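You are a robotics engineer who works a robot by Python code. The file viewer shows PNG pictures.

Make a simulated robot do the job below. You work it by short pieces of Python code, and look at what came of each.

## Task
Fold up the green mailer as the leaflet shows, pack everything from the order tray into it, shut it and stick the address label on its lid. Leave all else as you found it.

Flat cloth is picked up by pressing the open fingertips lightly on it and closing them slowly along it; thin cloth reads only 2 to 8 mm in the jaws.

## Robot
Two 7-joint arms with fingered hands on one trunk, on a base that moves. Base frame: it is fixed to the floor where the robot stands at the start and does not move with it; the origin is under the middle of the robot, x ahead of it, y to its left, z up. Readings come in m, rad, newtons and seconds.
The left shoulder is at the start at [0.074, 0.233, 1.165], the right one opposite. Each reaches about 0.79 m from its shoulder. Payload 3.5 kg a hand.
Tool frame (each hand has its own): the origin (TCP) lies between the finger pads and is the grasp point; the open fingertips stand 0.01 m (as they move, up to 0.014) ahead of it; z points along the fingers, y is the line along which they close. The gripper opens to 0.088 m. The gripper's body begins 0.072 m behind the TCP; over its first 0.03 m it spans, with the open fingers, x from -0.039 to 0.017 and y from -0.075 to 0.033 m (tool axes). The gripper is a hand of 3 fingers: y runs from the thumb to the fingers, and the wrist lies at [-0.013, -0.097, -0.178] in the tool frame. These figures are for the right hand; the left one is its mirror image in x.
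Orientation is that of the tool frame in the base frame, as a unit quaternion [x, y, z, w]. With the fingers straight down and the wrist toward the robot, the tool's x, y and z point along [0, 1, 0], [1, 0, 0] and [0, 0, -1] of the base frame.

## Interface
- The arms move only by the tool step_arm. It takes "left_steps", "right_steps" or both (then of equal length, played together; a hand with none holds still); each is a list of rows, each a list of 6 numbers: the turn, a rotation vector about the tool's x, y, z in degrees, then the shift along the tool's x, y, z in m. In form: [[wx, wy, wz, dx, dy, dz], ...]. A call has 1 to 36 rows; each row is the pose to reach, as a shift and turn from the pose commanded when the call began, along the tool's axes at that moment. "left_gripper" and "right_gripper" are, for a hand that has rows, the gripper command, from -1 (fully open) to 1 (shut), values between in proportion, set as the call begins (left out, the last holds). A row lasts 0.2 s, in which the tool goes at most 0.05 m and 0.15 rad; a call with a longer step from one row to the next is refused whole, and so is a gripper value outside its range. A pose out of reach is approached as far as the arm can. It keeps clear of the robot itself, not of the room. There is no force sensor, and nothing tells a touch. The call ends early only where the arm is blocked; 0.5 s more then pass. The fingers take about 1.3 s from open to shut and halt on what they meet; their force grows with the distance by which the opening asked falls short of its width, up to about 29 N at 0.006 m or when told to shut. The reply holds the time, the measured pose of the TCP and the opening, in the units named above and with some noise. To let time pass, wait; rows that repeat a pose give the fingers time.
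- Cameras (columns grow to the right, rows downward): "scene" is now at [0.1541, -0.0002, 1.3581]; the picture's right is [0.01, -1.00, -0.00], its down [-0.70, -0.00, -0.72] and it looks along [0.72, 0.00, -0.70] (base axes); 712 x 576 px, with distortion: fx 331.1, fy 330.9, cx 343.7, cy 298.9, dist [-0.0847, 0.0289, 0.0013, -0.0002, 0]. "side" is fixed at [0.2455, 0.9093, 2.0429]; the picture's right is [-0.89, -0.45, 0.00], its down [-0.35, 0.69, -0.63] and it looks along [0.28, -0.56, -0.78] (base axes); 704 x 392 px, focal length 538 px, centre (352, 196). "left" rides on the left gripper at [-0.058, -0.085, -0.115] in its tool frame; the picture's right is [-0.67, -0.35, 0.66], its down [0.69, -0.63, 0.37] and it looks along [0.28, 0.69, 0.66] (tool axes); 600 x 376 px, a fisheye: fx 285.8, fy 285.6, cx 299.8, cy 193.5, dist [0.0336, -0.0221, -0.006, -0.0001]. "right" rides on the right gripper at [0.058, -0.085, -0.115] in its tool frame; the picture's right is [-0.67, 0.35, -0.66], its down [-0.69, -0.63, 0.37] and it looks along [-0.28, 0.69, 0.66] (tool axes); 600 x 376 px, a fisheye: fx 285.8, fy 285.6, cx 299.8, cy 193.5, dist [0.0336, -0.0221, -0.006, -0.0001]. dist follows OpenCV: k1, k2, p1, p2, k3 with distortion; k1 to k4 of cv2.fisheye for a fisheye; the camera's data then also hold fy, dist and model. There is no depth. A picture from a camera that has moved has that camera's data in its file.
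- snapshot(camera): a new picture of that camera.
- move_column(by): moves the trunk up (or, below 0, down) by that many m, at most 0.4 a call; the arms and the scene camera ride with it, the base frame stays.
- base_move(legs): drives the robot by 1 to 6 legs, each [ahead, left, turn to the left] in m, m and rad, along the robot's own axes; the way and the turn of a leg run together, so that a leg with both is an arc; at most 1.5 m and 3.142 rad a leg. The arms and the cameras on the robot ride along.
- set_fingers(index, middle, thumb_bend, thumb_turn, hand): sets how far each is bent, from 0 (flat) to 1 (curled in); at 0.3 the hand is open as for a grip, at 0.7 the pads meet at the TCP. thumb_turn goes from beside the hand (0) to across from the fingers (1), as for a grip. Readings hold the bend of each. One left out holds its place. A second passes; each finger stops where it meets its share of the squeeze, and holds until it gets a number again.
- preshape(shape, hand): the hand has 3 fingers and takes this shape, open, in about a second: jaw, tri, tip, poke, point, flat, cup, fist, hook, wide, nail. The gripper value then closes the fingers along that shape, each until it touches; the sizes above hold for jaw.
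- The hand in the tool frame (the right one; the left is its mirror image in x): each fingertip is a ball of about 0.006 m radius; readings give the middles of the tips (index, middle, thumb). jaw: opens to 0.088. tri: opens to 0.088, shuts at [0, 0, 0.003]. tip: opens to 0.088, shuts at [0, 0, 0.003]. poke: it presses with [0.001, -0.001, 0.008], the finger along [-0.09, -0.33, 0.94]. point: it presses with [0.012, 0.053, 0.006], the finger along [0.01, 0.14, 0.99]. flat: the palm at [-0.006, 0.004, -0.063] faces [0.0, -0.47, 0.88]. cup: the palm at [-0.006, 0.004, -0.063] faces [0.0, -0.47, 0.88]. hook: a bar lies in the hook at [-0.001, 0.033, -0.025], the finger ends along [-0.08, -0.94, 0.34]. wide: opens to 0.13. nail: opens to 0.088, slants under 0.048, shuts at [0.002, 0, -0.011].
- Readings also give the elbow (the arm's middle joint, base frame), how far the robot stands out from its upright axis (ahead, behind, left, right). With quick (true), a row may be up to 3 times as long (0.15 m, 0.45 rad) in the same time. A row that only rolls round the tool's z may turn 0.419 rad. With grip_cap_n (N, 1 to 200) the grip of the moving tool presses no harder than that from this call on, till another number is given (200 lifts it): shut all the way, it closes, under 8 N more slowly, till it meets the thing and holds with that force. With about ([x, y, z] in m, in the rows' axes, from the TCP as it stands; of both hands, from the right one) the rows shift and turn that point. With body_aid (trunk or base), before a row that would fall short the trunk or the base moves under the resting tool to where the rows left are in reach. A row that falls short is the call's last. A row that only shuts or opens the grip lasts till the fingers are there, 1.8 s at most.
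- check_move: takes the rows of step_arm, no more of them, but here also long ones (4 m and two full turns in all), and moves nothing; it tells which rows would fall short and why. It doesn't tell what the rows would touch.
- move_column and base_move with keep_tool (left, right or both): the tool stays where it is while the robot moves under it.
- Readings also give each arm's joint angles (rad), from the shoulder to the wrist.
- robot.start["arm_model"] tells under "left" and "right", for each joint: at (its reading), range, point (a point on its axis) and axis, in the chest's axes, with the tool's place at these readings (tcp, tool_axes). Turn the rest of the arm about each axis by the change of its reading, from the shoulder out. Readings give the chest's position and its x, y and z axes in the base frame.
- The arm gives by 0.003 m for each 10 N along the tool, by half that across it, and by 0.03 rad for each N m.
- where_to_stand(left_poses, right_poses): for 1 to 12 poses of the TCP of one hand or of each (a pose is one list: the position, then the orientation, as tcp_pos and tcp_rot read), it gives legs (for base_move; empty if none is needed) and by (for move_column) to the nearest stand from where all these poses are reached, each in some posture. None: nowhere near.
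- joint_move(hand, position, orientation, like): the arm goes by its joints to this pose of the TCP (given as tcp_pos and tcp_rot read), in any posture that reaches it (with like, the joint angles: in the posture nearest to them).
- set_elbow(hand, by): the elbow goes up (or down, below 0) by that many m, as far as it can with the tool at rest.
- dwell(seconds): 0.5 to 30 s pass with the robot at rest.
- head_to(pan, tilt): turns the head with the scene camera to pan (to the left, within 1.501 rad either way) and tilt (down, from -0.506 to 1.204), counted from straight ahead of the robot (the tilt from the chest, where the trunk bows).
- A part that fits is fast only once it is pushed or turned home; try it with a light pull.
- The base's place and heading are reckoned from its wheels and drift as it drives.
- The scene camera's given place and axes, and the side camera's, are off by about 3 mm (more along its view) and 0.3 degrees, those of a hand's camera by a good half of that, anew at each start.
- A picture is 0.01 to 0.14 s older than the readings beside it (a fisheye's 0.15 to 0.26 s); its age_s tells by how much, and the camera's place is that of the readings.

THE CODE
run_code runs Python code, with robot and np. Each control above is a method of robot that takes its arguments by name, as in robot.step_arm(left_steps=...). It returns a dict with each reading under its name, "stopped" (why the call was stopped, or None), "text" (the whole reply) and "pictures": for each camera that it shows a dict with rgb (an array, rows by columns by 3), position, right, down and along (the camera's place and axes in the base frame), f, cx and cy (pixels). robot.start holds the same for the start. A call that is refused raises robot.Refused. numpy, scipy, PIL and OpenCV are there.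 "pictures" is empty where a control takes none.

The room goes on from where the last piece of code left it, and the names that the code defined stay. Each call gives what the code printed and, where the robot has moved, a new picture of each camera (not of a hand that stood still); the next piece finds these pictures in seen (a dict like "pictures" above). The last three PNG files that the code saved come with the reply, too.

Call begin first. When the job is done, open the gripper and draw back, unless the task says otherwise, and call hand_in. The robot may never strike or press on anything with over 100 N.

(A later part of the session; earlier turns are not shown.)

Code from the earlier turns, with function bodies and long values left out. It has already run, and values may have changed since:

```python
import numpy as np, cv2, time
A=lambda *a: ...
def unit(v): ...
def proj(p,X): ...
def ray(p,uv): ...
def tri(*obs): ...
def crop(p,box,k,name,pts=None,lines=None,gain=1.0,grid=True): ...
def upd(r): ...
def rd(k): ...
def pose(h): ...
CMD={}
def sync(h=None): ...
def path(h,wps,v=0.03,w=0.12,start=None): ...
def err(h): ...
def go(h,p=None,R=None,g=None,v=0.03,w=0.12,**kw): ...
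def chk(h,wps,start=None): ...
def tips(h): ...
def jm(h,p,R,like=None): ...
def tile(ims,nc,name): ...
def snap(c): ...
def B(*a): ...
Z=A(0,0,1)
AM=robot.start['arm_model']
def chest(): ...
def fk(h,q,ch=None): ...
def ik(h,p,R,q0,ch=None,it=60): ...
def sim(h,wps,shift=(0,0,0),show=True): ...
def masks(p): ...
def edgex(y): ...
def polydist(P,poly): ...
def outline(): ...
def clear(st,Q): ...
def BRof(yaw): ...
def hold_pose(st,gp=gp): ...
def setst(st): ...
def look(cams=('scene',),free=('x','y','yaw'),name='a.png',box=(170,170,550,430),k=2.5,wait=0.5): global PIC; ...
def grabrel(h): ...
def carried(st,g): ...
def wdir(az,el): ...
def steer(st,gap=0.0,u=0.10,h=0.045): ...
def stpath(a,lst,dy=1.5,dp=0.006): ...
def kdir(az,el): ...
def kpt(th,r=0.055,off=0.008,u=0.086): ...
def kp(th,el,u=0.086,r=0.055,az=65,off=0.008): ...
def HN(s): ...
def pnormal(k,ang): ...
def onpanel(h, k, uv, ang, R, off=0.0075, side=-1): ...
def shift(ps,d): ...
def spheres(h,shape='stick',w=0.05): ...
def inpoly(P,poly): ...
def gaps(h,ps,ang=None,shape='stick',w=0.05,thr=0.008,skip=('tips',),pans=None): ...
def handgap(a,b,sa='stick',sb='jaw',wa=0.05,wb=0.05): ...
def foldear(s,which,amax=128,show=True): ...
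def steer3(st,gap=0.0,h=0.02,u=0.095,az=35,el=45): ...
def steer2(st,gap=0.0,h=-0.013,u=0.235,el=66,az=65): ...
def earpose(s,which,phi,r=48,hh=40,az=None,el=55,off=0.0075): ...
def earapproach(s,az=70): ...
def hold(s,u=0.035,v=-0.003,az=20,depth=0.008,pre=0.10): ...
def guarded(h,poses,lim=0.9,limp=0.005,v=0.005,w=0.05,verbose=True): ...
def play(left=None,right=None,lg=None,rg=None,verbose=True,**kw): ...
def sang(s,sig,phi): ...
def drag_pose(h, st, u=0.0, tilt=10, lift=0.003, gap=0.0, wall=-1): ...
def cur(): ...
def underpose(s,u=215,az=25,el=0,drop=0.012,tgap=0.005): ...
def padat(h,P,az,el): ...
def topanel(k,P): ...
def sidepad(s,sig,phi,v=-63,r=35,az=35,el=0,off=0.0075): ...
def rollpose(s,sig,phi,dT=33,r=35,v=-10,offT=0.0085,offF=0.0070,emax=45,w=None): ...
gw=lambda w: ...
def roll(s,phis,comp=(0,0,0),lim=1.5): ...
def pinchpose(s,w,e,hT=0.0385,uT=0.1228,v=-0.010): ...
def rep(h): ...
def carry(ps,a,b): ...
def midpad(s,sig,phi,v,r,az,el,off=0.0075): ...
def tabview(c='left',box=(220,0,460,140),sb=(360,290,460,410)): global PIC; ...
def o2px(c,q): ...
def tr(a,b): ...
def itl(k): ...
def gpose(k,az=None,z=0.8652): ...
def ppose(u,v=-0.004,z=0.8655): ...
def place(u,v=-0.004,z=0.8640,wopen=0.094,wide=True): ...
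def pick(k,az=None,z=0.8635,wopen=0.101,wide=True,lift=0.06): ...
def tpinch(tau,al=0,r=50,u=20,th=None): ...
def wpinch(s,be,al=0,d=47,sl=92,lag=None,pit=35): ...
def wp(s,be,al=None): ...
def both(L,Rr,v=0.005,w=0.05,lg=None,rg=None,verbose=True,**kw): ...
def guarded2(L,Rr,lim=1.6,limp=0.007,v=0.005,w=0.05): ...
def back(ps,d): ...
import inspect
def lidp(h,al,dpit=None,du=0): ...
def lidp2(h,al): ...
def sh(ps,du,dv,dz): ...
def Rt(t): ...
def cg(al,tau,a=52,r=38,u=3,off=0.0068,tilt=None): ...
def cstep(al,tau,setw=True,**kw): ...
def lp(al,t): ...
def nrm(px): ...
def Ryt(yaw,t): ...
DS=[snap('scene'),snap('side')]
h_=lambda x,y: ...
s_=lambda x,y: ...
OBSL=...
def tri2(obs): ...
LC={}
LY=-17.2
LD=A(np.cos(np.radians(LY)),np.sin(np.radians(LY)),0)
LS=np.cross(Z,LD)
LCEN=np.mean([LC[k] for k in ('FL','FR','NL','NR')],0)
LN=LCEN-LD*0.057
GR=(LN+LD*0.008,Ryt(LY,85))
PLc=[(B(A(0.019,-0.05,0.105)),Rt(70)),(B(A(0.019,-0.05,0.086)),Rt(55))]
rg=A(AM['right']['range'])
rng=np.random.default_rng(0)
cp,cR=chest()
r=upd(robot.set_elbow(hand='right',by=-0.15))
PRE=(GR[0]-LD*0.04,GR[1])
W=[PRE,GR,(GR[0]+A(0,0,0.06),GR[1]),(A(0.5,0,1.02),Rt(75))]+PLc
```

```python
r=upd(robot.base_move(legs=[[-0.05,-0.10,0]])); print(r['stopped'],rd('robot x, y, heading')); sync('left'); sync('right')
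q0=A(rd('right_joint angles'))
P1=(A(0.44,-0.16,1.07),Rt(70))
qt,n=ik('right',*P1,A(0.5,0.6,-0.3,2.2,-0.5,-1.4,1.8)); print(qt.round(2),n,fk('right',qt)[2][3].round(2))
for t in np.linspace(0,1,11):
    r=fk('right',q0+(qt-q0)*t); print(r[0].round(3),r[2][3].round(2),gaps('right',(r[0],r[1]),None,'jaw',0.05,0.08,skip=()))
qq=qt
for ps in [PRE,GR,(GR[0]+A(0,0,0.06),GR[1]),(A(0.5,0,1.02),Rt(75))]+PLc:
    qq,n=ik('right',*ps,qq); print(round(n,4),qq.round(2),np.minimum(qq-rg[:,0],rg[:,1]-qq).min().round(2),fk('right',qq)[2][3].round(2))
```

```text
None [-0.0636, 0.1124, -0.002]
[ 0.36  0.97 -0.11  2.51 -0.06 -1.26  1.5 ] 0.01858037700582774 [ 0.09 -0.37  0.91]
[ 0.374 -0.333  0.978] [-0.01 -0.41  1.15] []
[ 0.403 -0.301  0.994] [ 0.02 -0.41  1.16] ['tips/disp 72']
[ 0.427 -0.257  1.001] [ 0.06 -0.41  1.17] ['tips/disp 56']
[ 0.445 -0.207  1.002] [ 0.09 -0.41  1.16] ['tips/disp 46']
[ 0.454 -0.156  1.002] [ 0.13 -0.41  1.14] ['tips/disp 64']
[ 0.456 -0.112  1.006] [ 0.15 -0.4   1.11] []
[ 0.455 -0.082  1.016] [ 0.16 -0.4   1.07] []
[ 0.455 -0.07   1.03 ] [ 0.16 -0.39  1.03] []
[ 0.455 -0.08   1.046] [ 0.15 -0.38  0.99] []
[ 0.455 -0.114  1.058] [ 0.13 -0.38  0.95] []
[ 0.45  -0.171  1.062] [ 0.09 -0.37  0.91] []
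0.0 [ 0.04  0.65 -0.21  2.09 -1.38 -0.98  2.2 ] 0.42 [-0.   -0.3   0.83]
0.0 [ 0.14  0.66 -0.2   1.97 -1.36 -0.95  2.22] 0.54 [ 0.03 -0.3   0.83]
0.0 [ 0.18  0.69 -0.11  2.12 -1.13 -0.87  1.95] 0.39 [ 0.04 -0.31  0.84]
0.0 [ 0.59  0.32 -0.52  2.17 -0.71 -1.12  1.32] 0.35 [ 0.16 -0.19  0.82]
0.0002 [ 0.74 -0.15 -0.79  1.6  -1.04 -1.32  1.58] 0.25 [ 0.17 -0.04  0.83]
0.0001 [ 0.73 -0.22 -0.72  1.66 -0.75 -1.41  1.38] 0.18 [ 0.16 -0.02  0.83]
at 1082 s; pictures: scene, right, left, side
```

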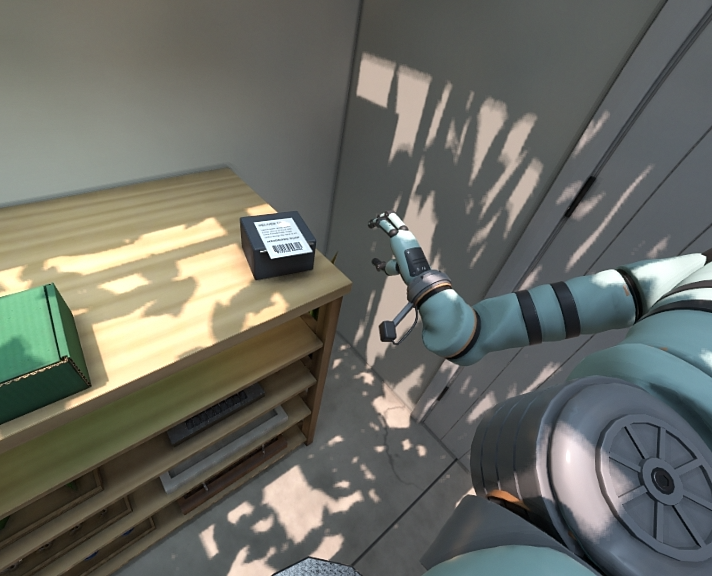

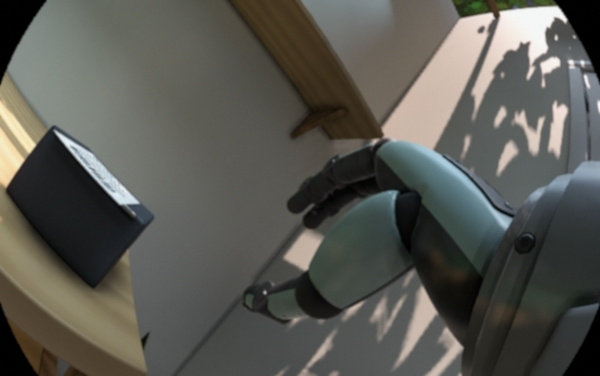

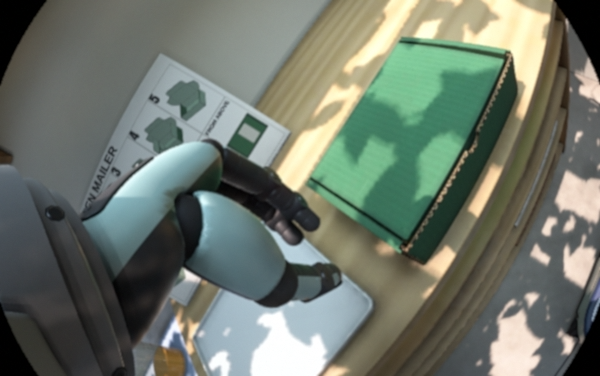

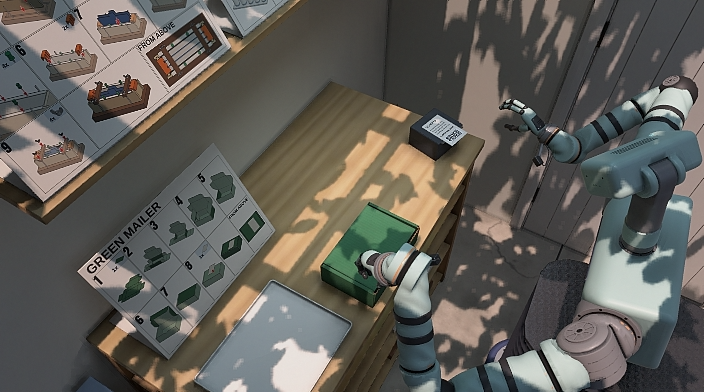

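```python
P0=(A(0.42,-0.34,1.10),Ryt(-17,50)); P1=(A(0.48,-0.22,1.12),Ryt(-10,60))
c=chk('right',[P0]); print(c)
if 'every row' in c:
    go('right',*P0,v=0.02,w=0.08)
    q0=A(rd('right_joint angles')); print(q0.round(2))
    qt,n=ik('right',*P1,A(0.5,0.6,-0.3,2.2,-0.5,-1.4,1.8)); print(qt.round(2),n,fk('right',qt)[2][3].round(2))
    for t in np.linspace(0,1,9):
        r=fk('right',q0+(qt-q0)*t); print(r[0].round(3),r[2][3].round(2),gaps('right',(r[0],r[1]),None,'jaw',0.05,0.1,skip=()))
```

```text
every row is in reach
right fingertips at the last pose, as now bent (base frame): [[0.442, -0.341, 1.121], [0.438, -0.354, 1.121], [0.401, -0.334, 1.073]]
right at [ 0.4187 -0.3397  1.0989] err mm [-1.3  0.3 -1.1] deg [ 0.1 -0.1 -0.1] w 0.0491
[ 1.9   2.29 -1.69  2.43  0.42 -0.92  1.93]
[ 0.56  1.06  0.12  2.39  0.52 -1.43  1.32] 0.00024169006964919426 [ 0.14 -0.38  0.95]
[ 0.417 -0.338  1.103] [-0.04 -0.4   1.17] []
[ 0.447 -0.29   1.119] [ 0.   -0.41  1.19] []
[ 0.469 -0.236  1.125] [ 0.05 -0.41  1.19] []
[ 0.483 -0.183  1.127] [ 0.09 -0.41  1.17] []
[ 0.489 -0.143  1.129] [ 0.13 -0.4   1.14] []
[ 0.49  -0.122  1.133] [ 0.15 -0.4   1.1 ] []
[ 0.489 -0.128  1.137] [ 0.16 -0.39  1.05] []
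[ 0.488 -0.161  1.135] [ 0.16 -0.39  1.  ] []
[ 0.48 -0.22  1.12] [ 0.14 -0.38  0.95] []
at 1084 s; pictures: scene, right, side
```

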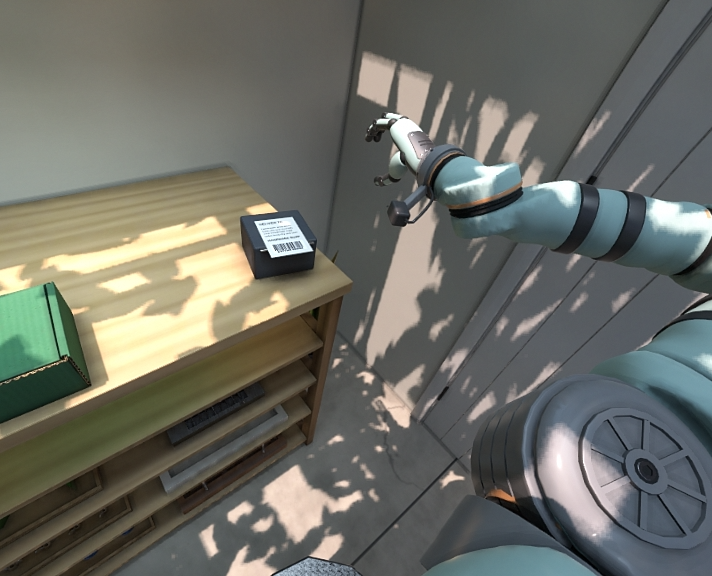

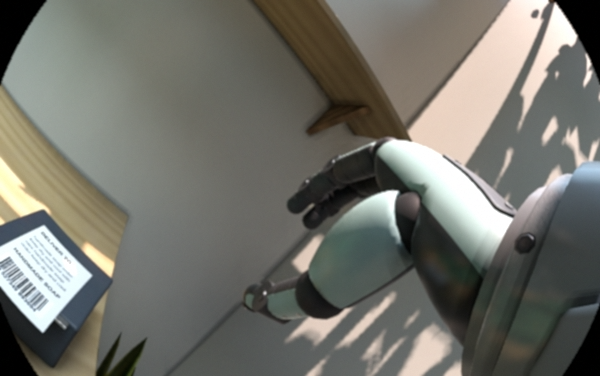

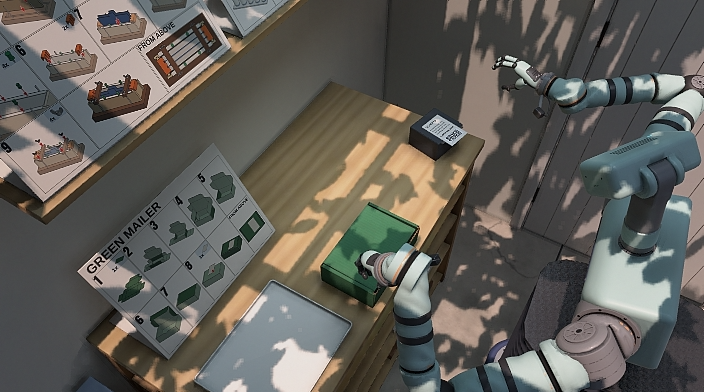

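```python
jm('right',*P1,like=qt); print(rd('right_elbow'))
V1=(A(0.50,-0.29,1.03),Ryt(-17,25)); V2=(A(0.43,-0.25,0.985),Ryt(-17,60))
W=[V1,V2,PRE,GR,(GR[0]+A(0,0,0.06),GR[1]),(A(0.5,0,1.02),Rt(75))]+PLc
c=chk('right',W); print(c)
for ps in (V1,V2,PRE,GR): print(gaps('right',ps,None,'jaw',0.03,0.05,skip=()))
if 'every row' in c:
    go('right',*V1,v=0.02,w=0.08); upd(robot.dwell(seconds=0.5)); D2=[snap('right')]
    go('right',*V2,v=0.015,w=0.08); upd(robot.dwell(seconds=0.5)); D2.append(snap('right')); D2.append(snap('scene'))
    ln=[np.array([LC[k] for k in ('FL','FR','NR','NL','FL')])]
    tile([crop(D2[0],(0,100,330,376),2.8,None,pts=[LC[k] for k in LC]),crop(D2[1],(0,100,330,376),2.8,None,pts=[LC[k] for k in LC]),crop(D2[2],(225,195,335,287),8.4,None,pts=[LC[k] for k in LC])],2,'a.png')
    print(np.round(rd('right_joint angles'),2),rd('right_elbow'))
```

```text
right [ 0.4789 -0.2197  1.1207] [0.998, 1.834, -0.667, 2.428, 0.424, -1.36, 2.169]
[0.0874, -0.4143, 1.1616]
every row is in reach
right fingertips at the last pose, as now bent (base frame): [[0.512, 0.202, 0.96], [0.51, 0.188, 0.96], [0.474, 0.2, 0.909]]
[]
['tips/disp 48']
['tips/disp 23', 'thumb/table 47']
['tips/disp -6', 'cam/table 28']
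right at [ 0.4995 -0.2901  1.0291] err mm [-0.5 -0.1 -0.9] deg [0.1 0.4 0.3] w 0.0491
right at [ 0.4308 -0.2512  0.9838] err mm [ 0.8 -1.2 -1.2] deg [0.3 0.  0.4] w 0.0491
[ 0.63  1.74 -0.86  2.52  0.05 -1.73  2.55] [0.0868, -0.4199, 1.1182]
at 1092 s; pictures: scene, right, side, a.png
```

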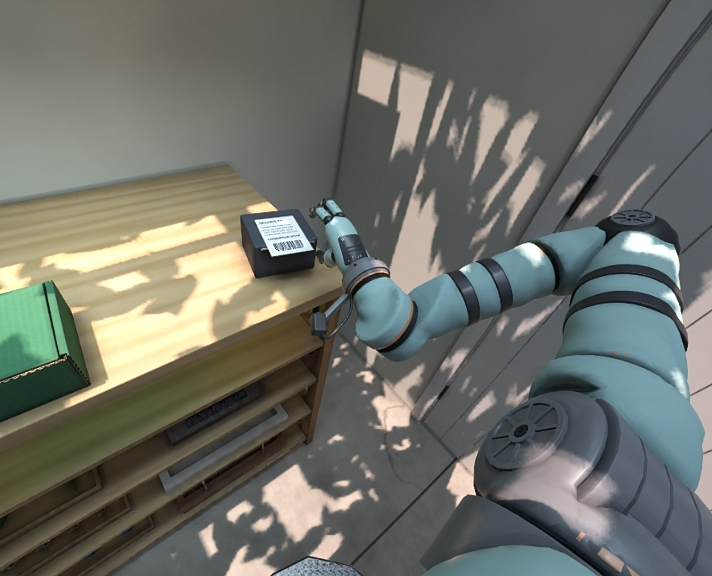

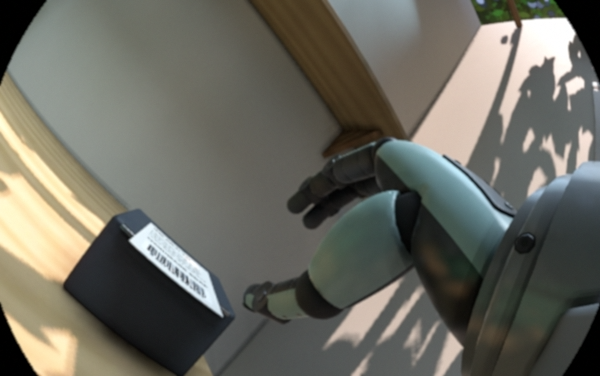

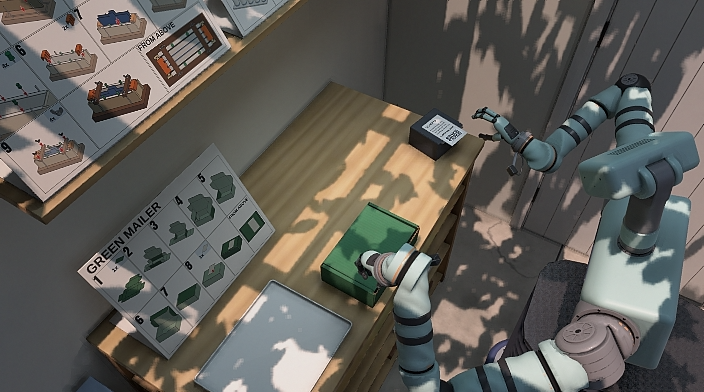

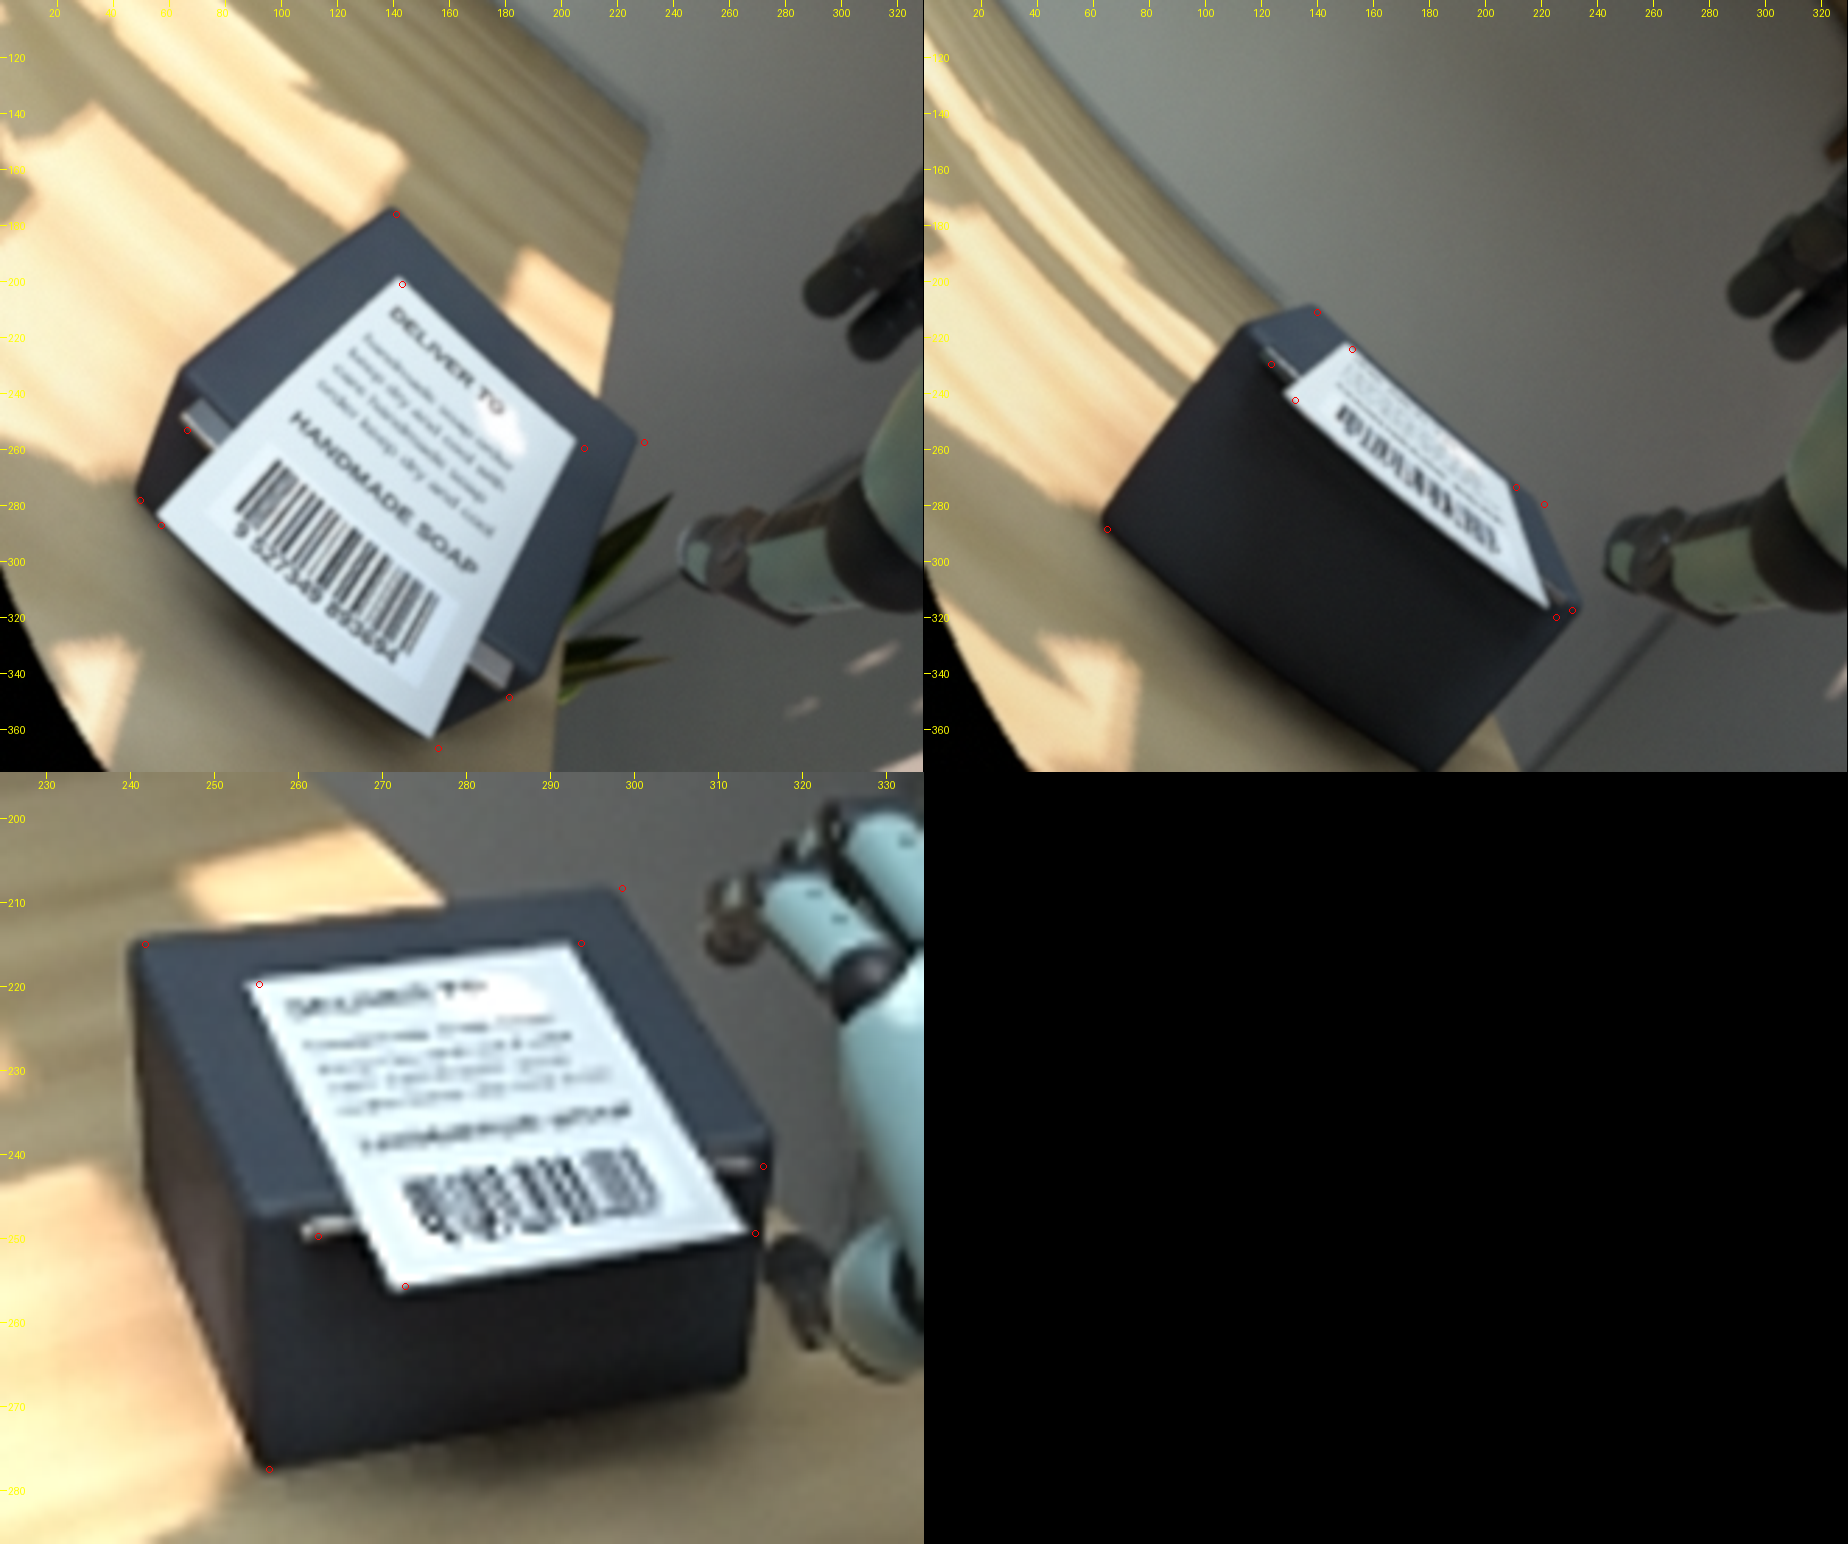

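```python
s2=lambda x,y:(225+x/8.4-0.5,195+y/8.4-0.5)
O2={'FL':[(399,275),(422,343),(243,211)],'FR':[(578,440),(586,482),(570,170)],'NR':[(431,739),(623,609),(748,460)],'NL':[(156,514),(359,393),(392,519)]}
LC2={}
for k,(a,b,c) in O2.items():
    X,r=tri2([(D2[0],h_(*a)),(D2[1],h_(*b)),(D2[2],s2(*c))]); LC2[k]=X; print(k,X.round(4),((X-LC[k])*1000).round(1),r)
dl=np.mean([LC2[k]-LC[k] for k in LC2],0); print(dl)
LN=(LC2['NL']+LC2['NR'])/2; LN[2]=(LN[2]+0.927)/2; print(LN)
GR=(LN+LD*0.009,Ryt(LY,85)); PRE=(GR[0]-LD*0.04,GR[1])
print(chk('right',[PRE,GR]))
go('right',*PRE,g=gw(0.03),v=0.01,w=0.06)
upd(robot.dwell(seconds=0.5)); P_=snap('right'); S_=snap('scene')
tile([crop(P_,(60,130,390,376),2.8,None,pts=list(LC2.values())),crop(S_,(225,195,355,305),7,None,pts=list(LC2.values()))],2,'a.png')
print(np.round(rd('right_joint angles'),2),rd('right_elbow'), tips('right'))
```

```text
FL [ 0.5932 -0.2338  0.9265] [ 3.1  2.4 -0.2] [[-0.1, -0.0], [0.1, 0.1], [-0.0, -0.1]]
FR [ 0.5688 -0.3067  0.928 ] [ 2.   2.4 -0.1] [[0.1, 0.1], [-0.1, -0.1], [-0.2, 0.1]]
NR [ 0.461  -0.2734  0.9261] [1.7 2.1 0.1] [[-0.1, -0.1], [0.3, 0.2], [-0.6, -0.0]]
NL [ 0.4834 -0.2002  0.9262] [ 2.2  2.3 -1.1] [[-0.3, -0.2], [0.3, 0.4], [-0.3, -0.3]]
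[ 0.0022  0.0023 -0.0003]
[ 0.4722 -0.2368  0.9266]
every row is in reach
right fingertips at the last pose, as now bent (base frame): [[0.489, -0.237, 0.957], [0.485, -0.25, 0.957], [0.481, -0.239, 0.894]]
right at [ 0.4441 -0.2269  0.9259] err mm [ 1.5  0.7 -0.7] deg [0.1 0.1 0. ] w 0.0292
[ 0.54  1.28 -1.02  2.14 -0.61 -1.97  2.66] [0.1122, -0.396, 0.9786] [[ 0.451  -0.2236  0.9462]
 [ 0.447  -0.237   0.9469]
 [ 0.4441 -0.2266  0.9042]]
at 1094 s; pictures: scene, right, side, a.png
```

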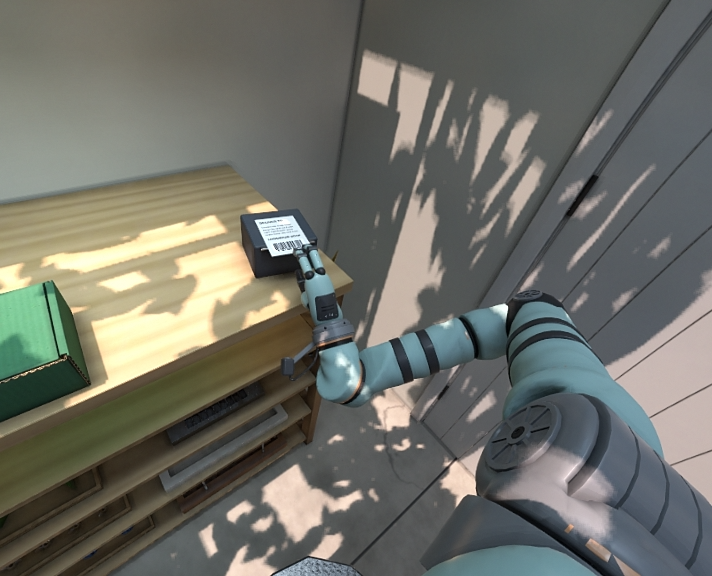

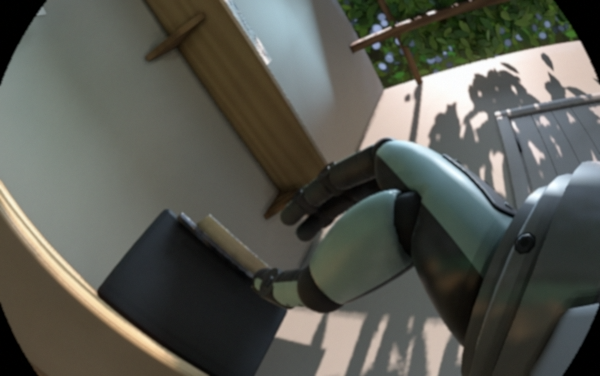

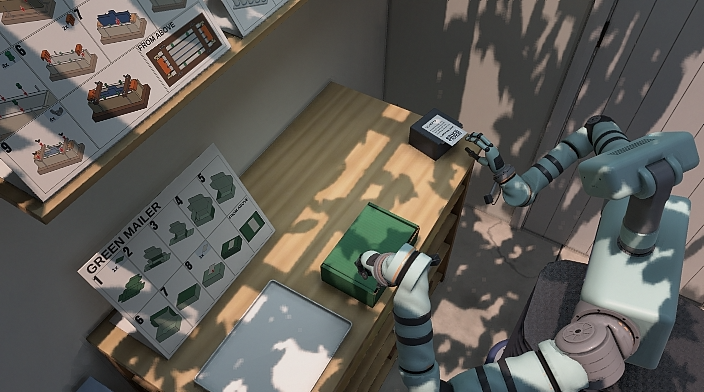

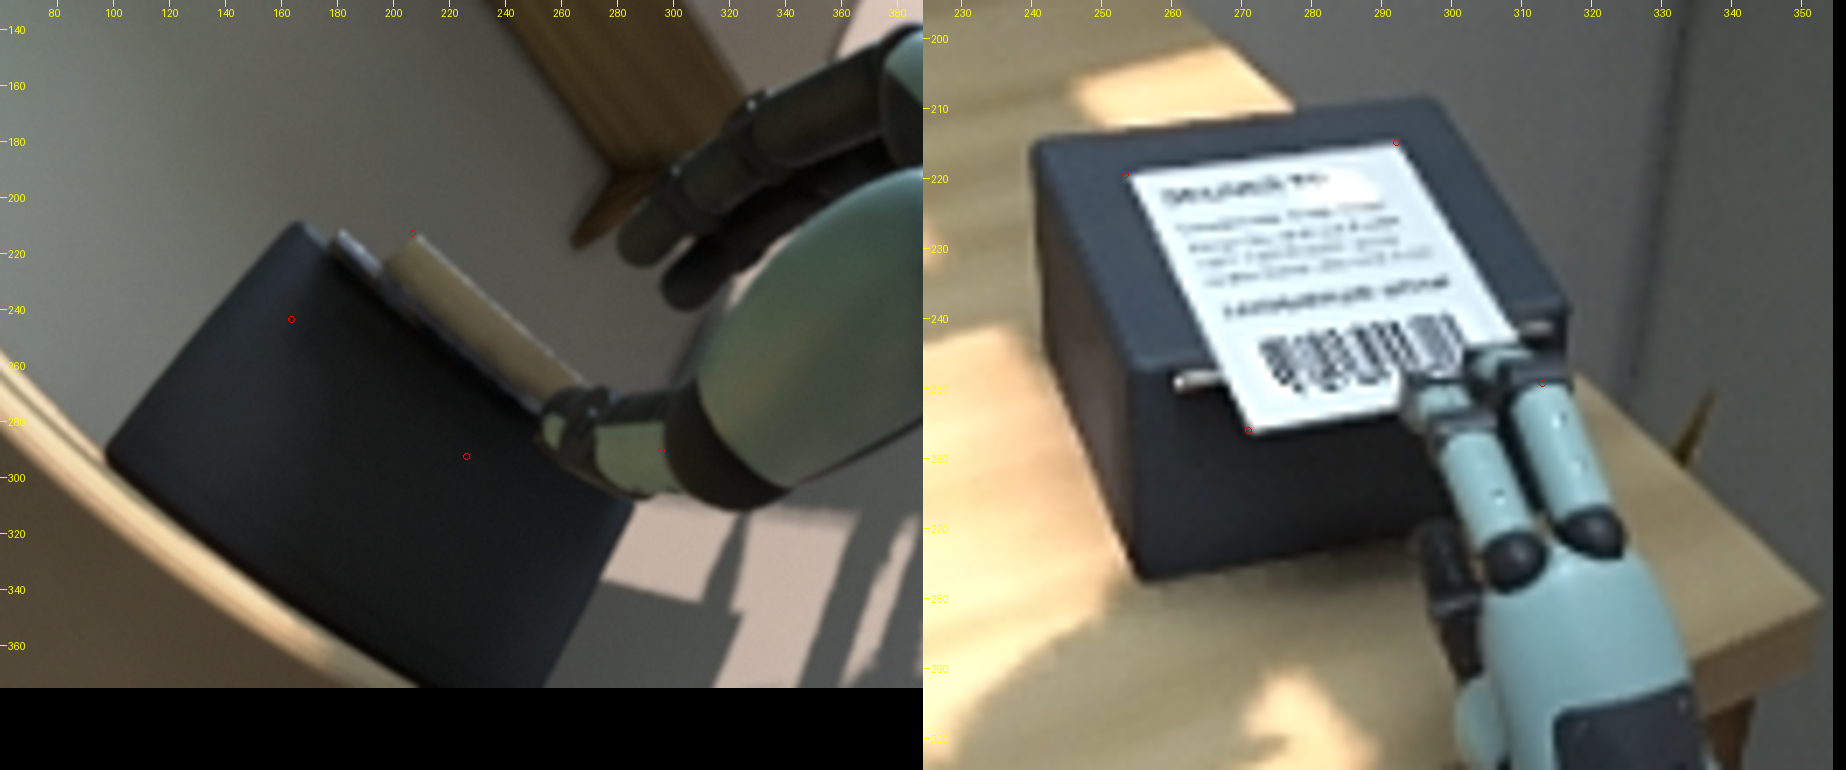

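```python
GR=(GR[0]+Z*0.001,GR[1])
go('right',GR[0]-LD*0.012,GR[1],v=0.006,verbose=False)
go('right',*GR,v=0.003)
e=err('right')[0]
if np.abs(e).max()>0.0012: go('right',GR[0]-e*0.8,GR[1],v=0.002)
print(pose('right')[0]-GR[0])
play(right=[CMD['right']]*4,rg=gw(0.012),verbose=False)
T_=tips('right'); print('tips rel label',(np.c_[(T_-LN)@LD,(T_-LN)@LS,T_[:,2]-LN[2]]*1000).round(1))
P_=snap('right'); S_=snap('scene')
tile([crop(P_,(160,150,390,340),4,None,gain=1.5),crop(S_,(225,195,355,305),7,None,pts=list(LC2.values()))],2,'a.png')
```

```text
right at [ 0.4803 -0.2413  0.9282] err mm [-0.5 -1.8  0.6] deg [ 0.2 -0.   0. ] w 0.0293
right at [ 0.4807 -0.238   0.926 ] err mm [-0.5 -0.  -1.1] deg [ 0.2  0.1 -0.1] w 0.0293
[-0.0001  0.0015 -0.0016]
tips rel label [[ 13.8   6.2  11.3]
 [ 13.2  -7.1  11.1]
 [  9.3   1.3 -12.9]]
at 1099 s; pictures: scene, right, side, a.png
```

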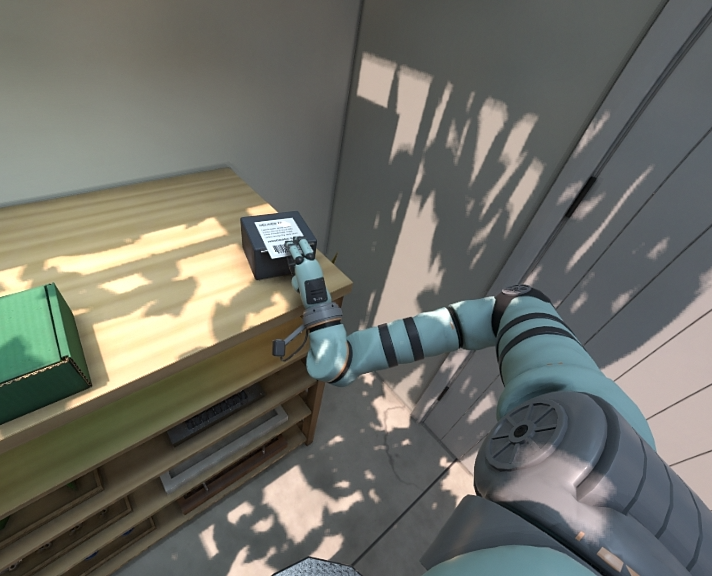

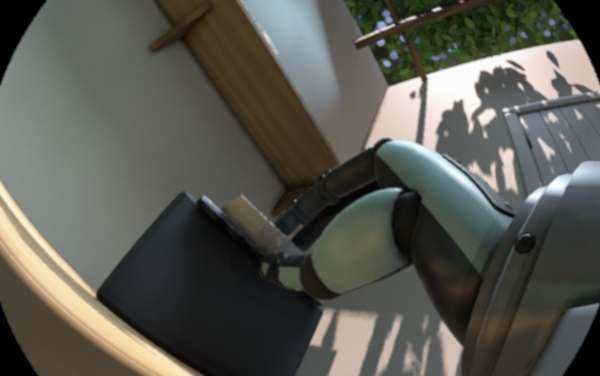

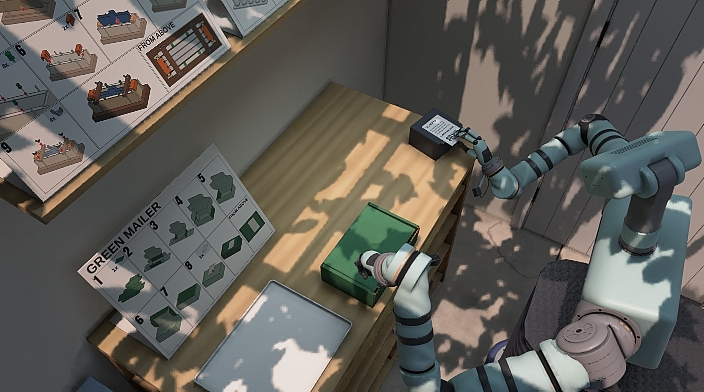

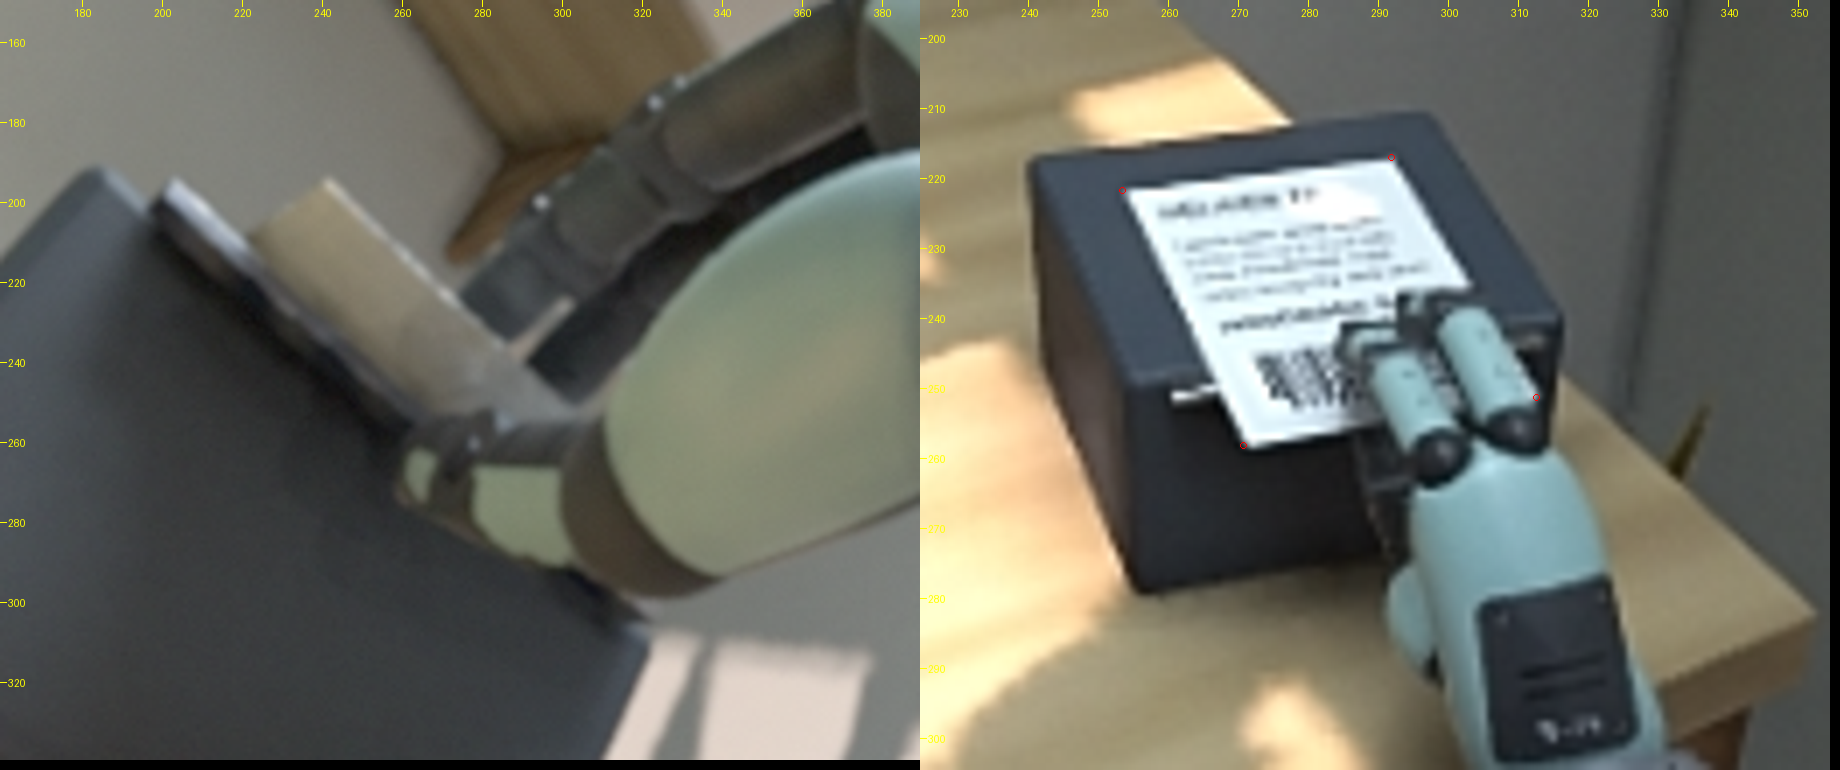

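```python
p,R=CMD['right']; go('right',p+Z*0.001+LD*0.001,R,v=0.002,verbose=False)
play(right=[CMD['right']]*6,rg=1,grip_cap_n=10)
upd(robot.dwell(seconds=0.5))
T_=tips('right'); print('tips rel label',(np.c_[(T_-LN)@LD,(T_-LN)@LS,T_[:,2]-LN[2]]*1000).round(1),rd('right_grip_width'),rd('right_bend'))
P_=snap('right'); S_=snap('scene')
tile([crop(P_,(160,150,390,340),4,None,gain=1.5),crop(S_,(225,195,355,305),7,None,pts=list(LC2.values()))],2,'a.png')
```

```text
right at [ 0.4831 -0.2391  0.927 ] err mm [ 1.  -0.8 -1.1] deg [0.1 0.1 0.1] w 0.0
tips rel label [[14.8  5.   3.4]
 [13.8 -8.4  3.1]
 [12.7  1.1 -6.1]] 0.0 [0.71, 0.71, 0.71, 1.0]
at 1101 s; pictures: scene, right, side, a.png
```

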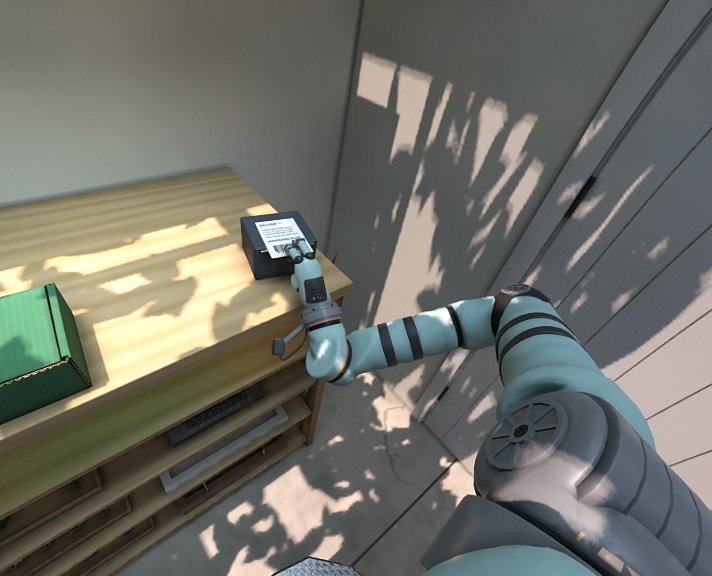

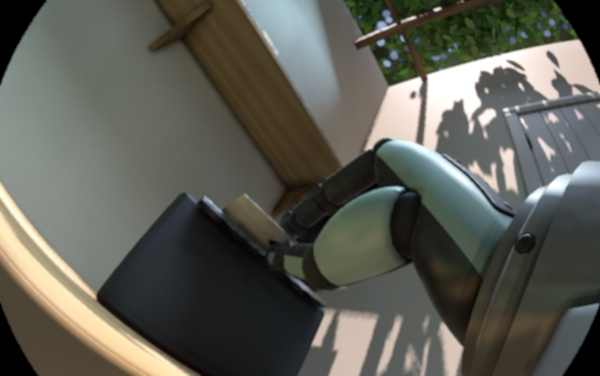

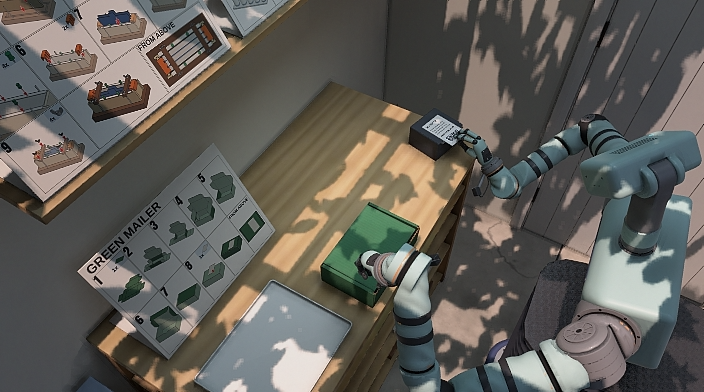

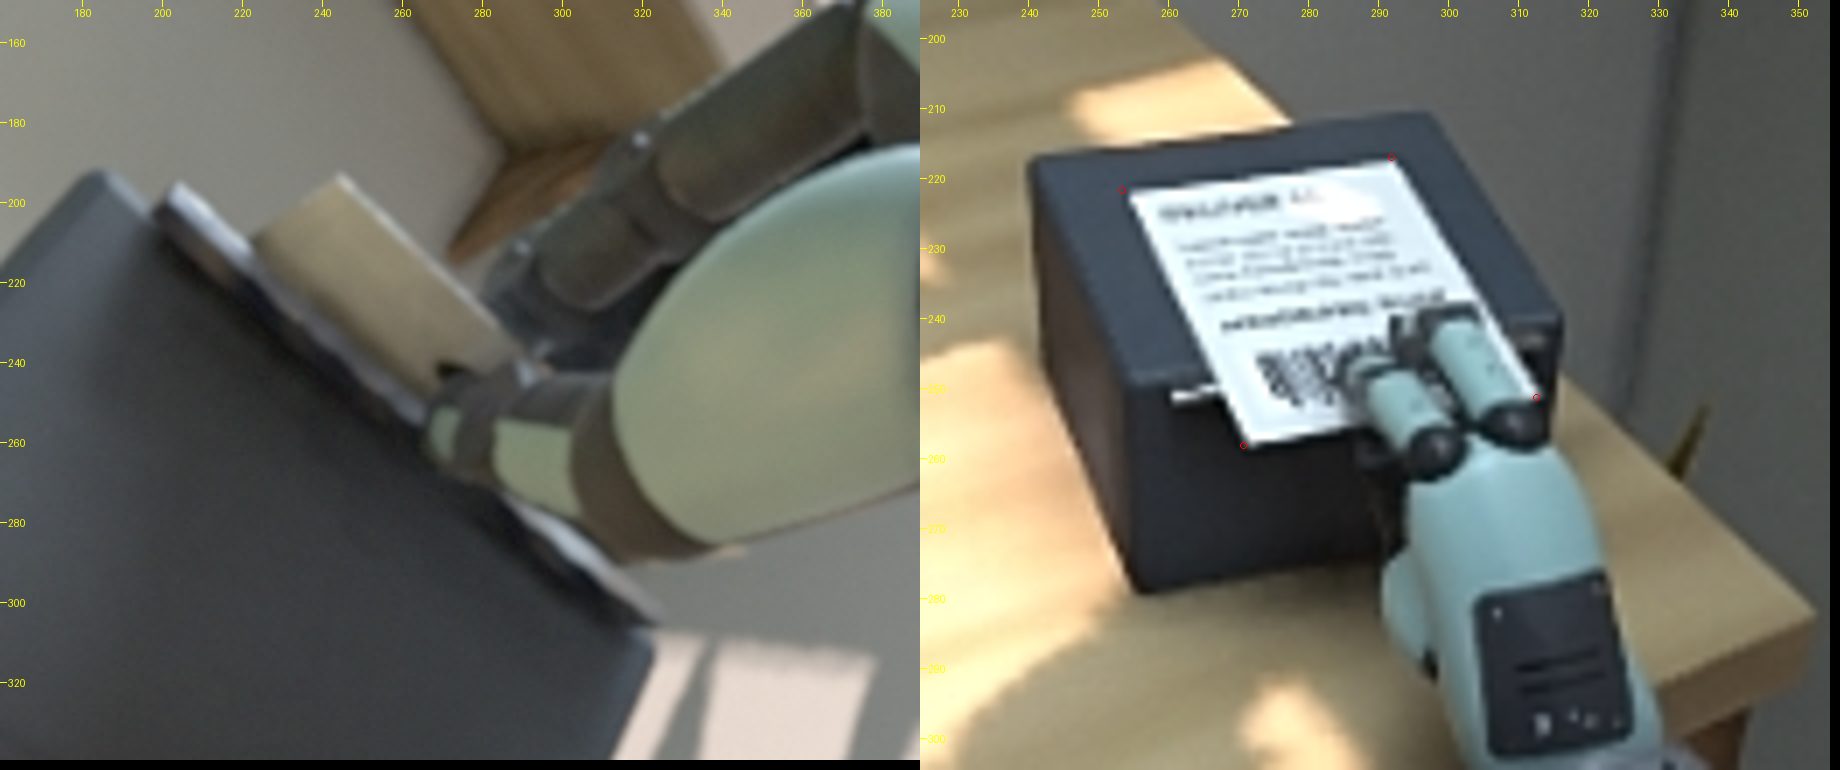

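```python
p,R=CMD['right']
ok=guarded('right',[(p+Z*0.003-LD*0.001,R),(p+Z*0.007-LD*0.003,R),(p+Z*0.012-LD*0.006,R),(p+Z*0.02-LD*0.01,R)],lim=1.2,limp=0.005,v=0.002)
upd(robot.dwell(seconds=0.5)); print(rd('right_grip_width'),rd('right_bend'))
P_=snap('right'); S_=snap('scene'); SD=snap('side')
tile([crop(P_,(130,140,390,350),3.6,None,gain=1.5),crop(S_,(225,195,355,305),7,None,pts=list(LC2.values())),crop(SD,(400,100,510,185),8,None,gain=1.3)],2,'a.png')
```

```text
0 [ 0.6  0.5 -0.2] [0.2 0.1 0.2] | 1 [ 0.1  1.1 -1.7] [0.2 0.1 0.2] | 2 [ 0.4  0.  -0.2] [ 0.1 -0.   0.2] | 3 [ 0.8  0.4 -0.9] [0.2 0.3 0.2] | 
0.0 [0.71, 0.71, 0.7, 1.0]
at 1106 s; pictures: scene, right, side, a.png
```

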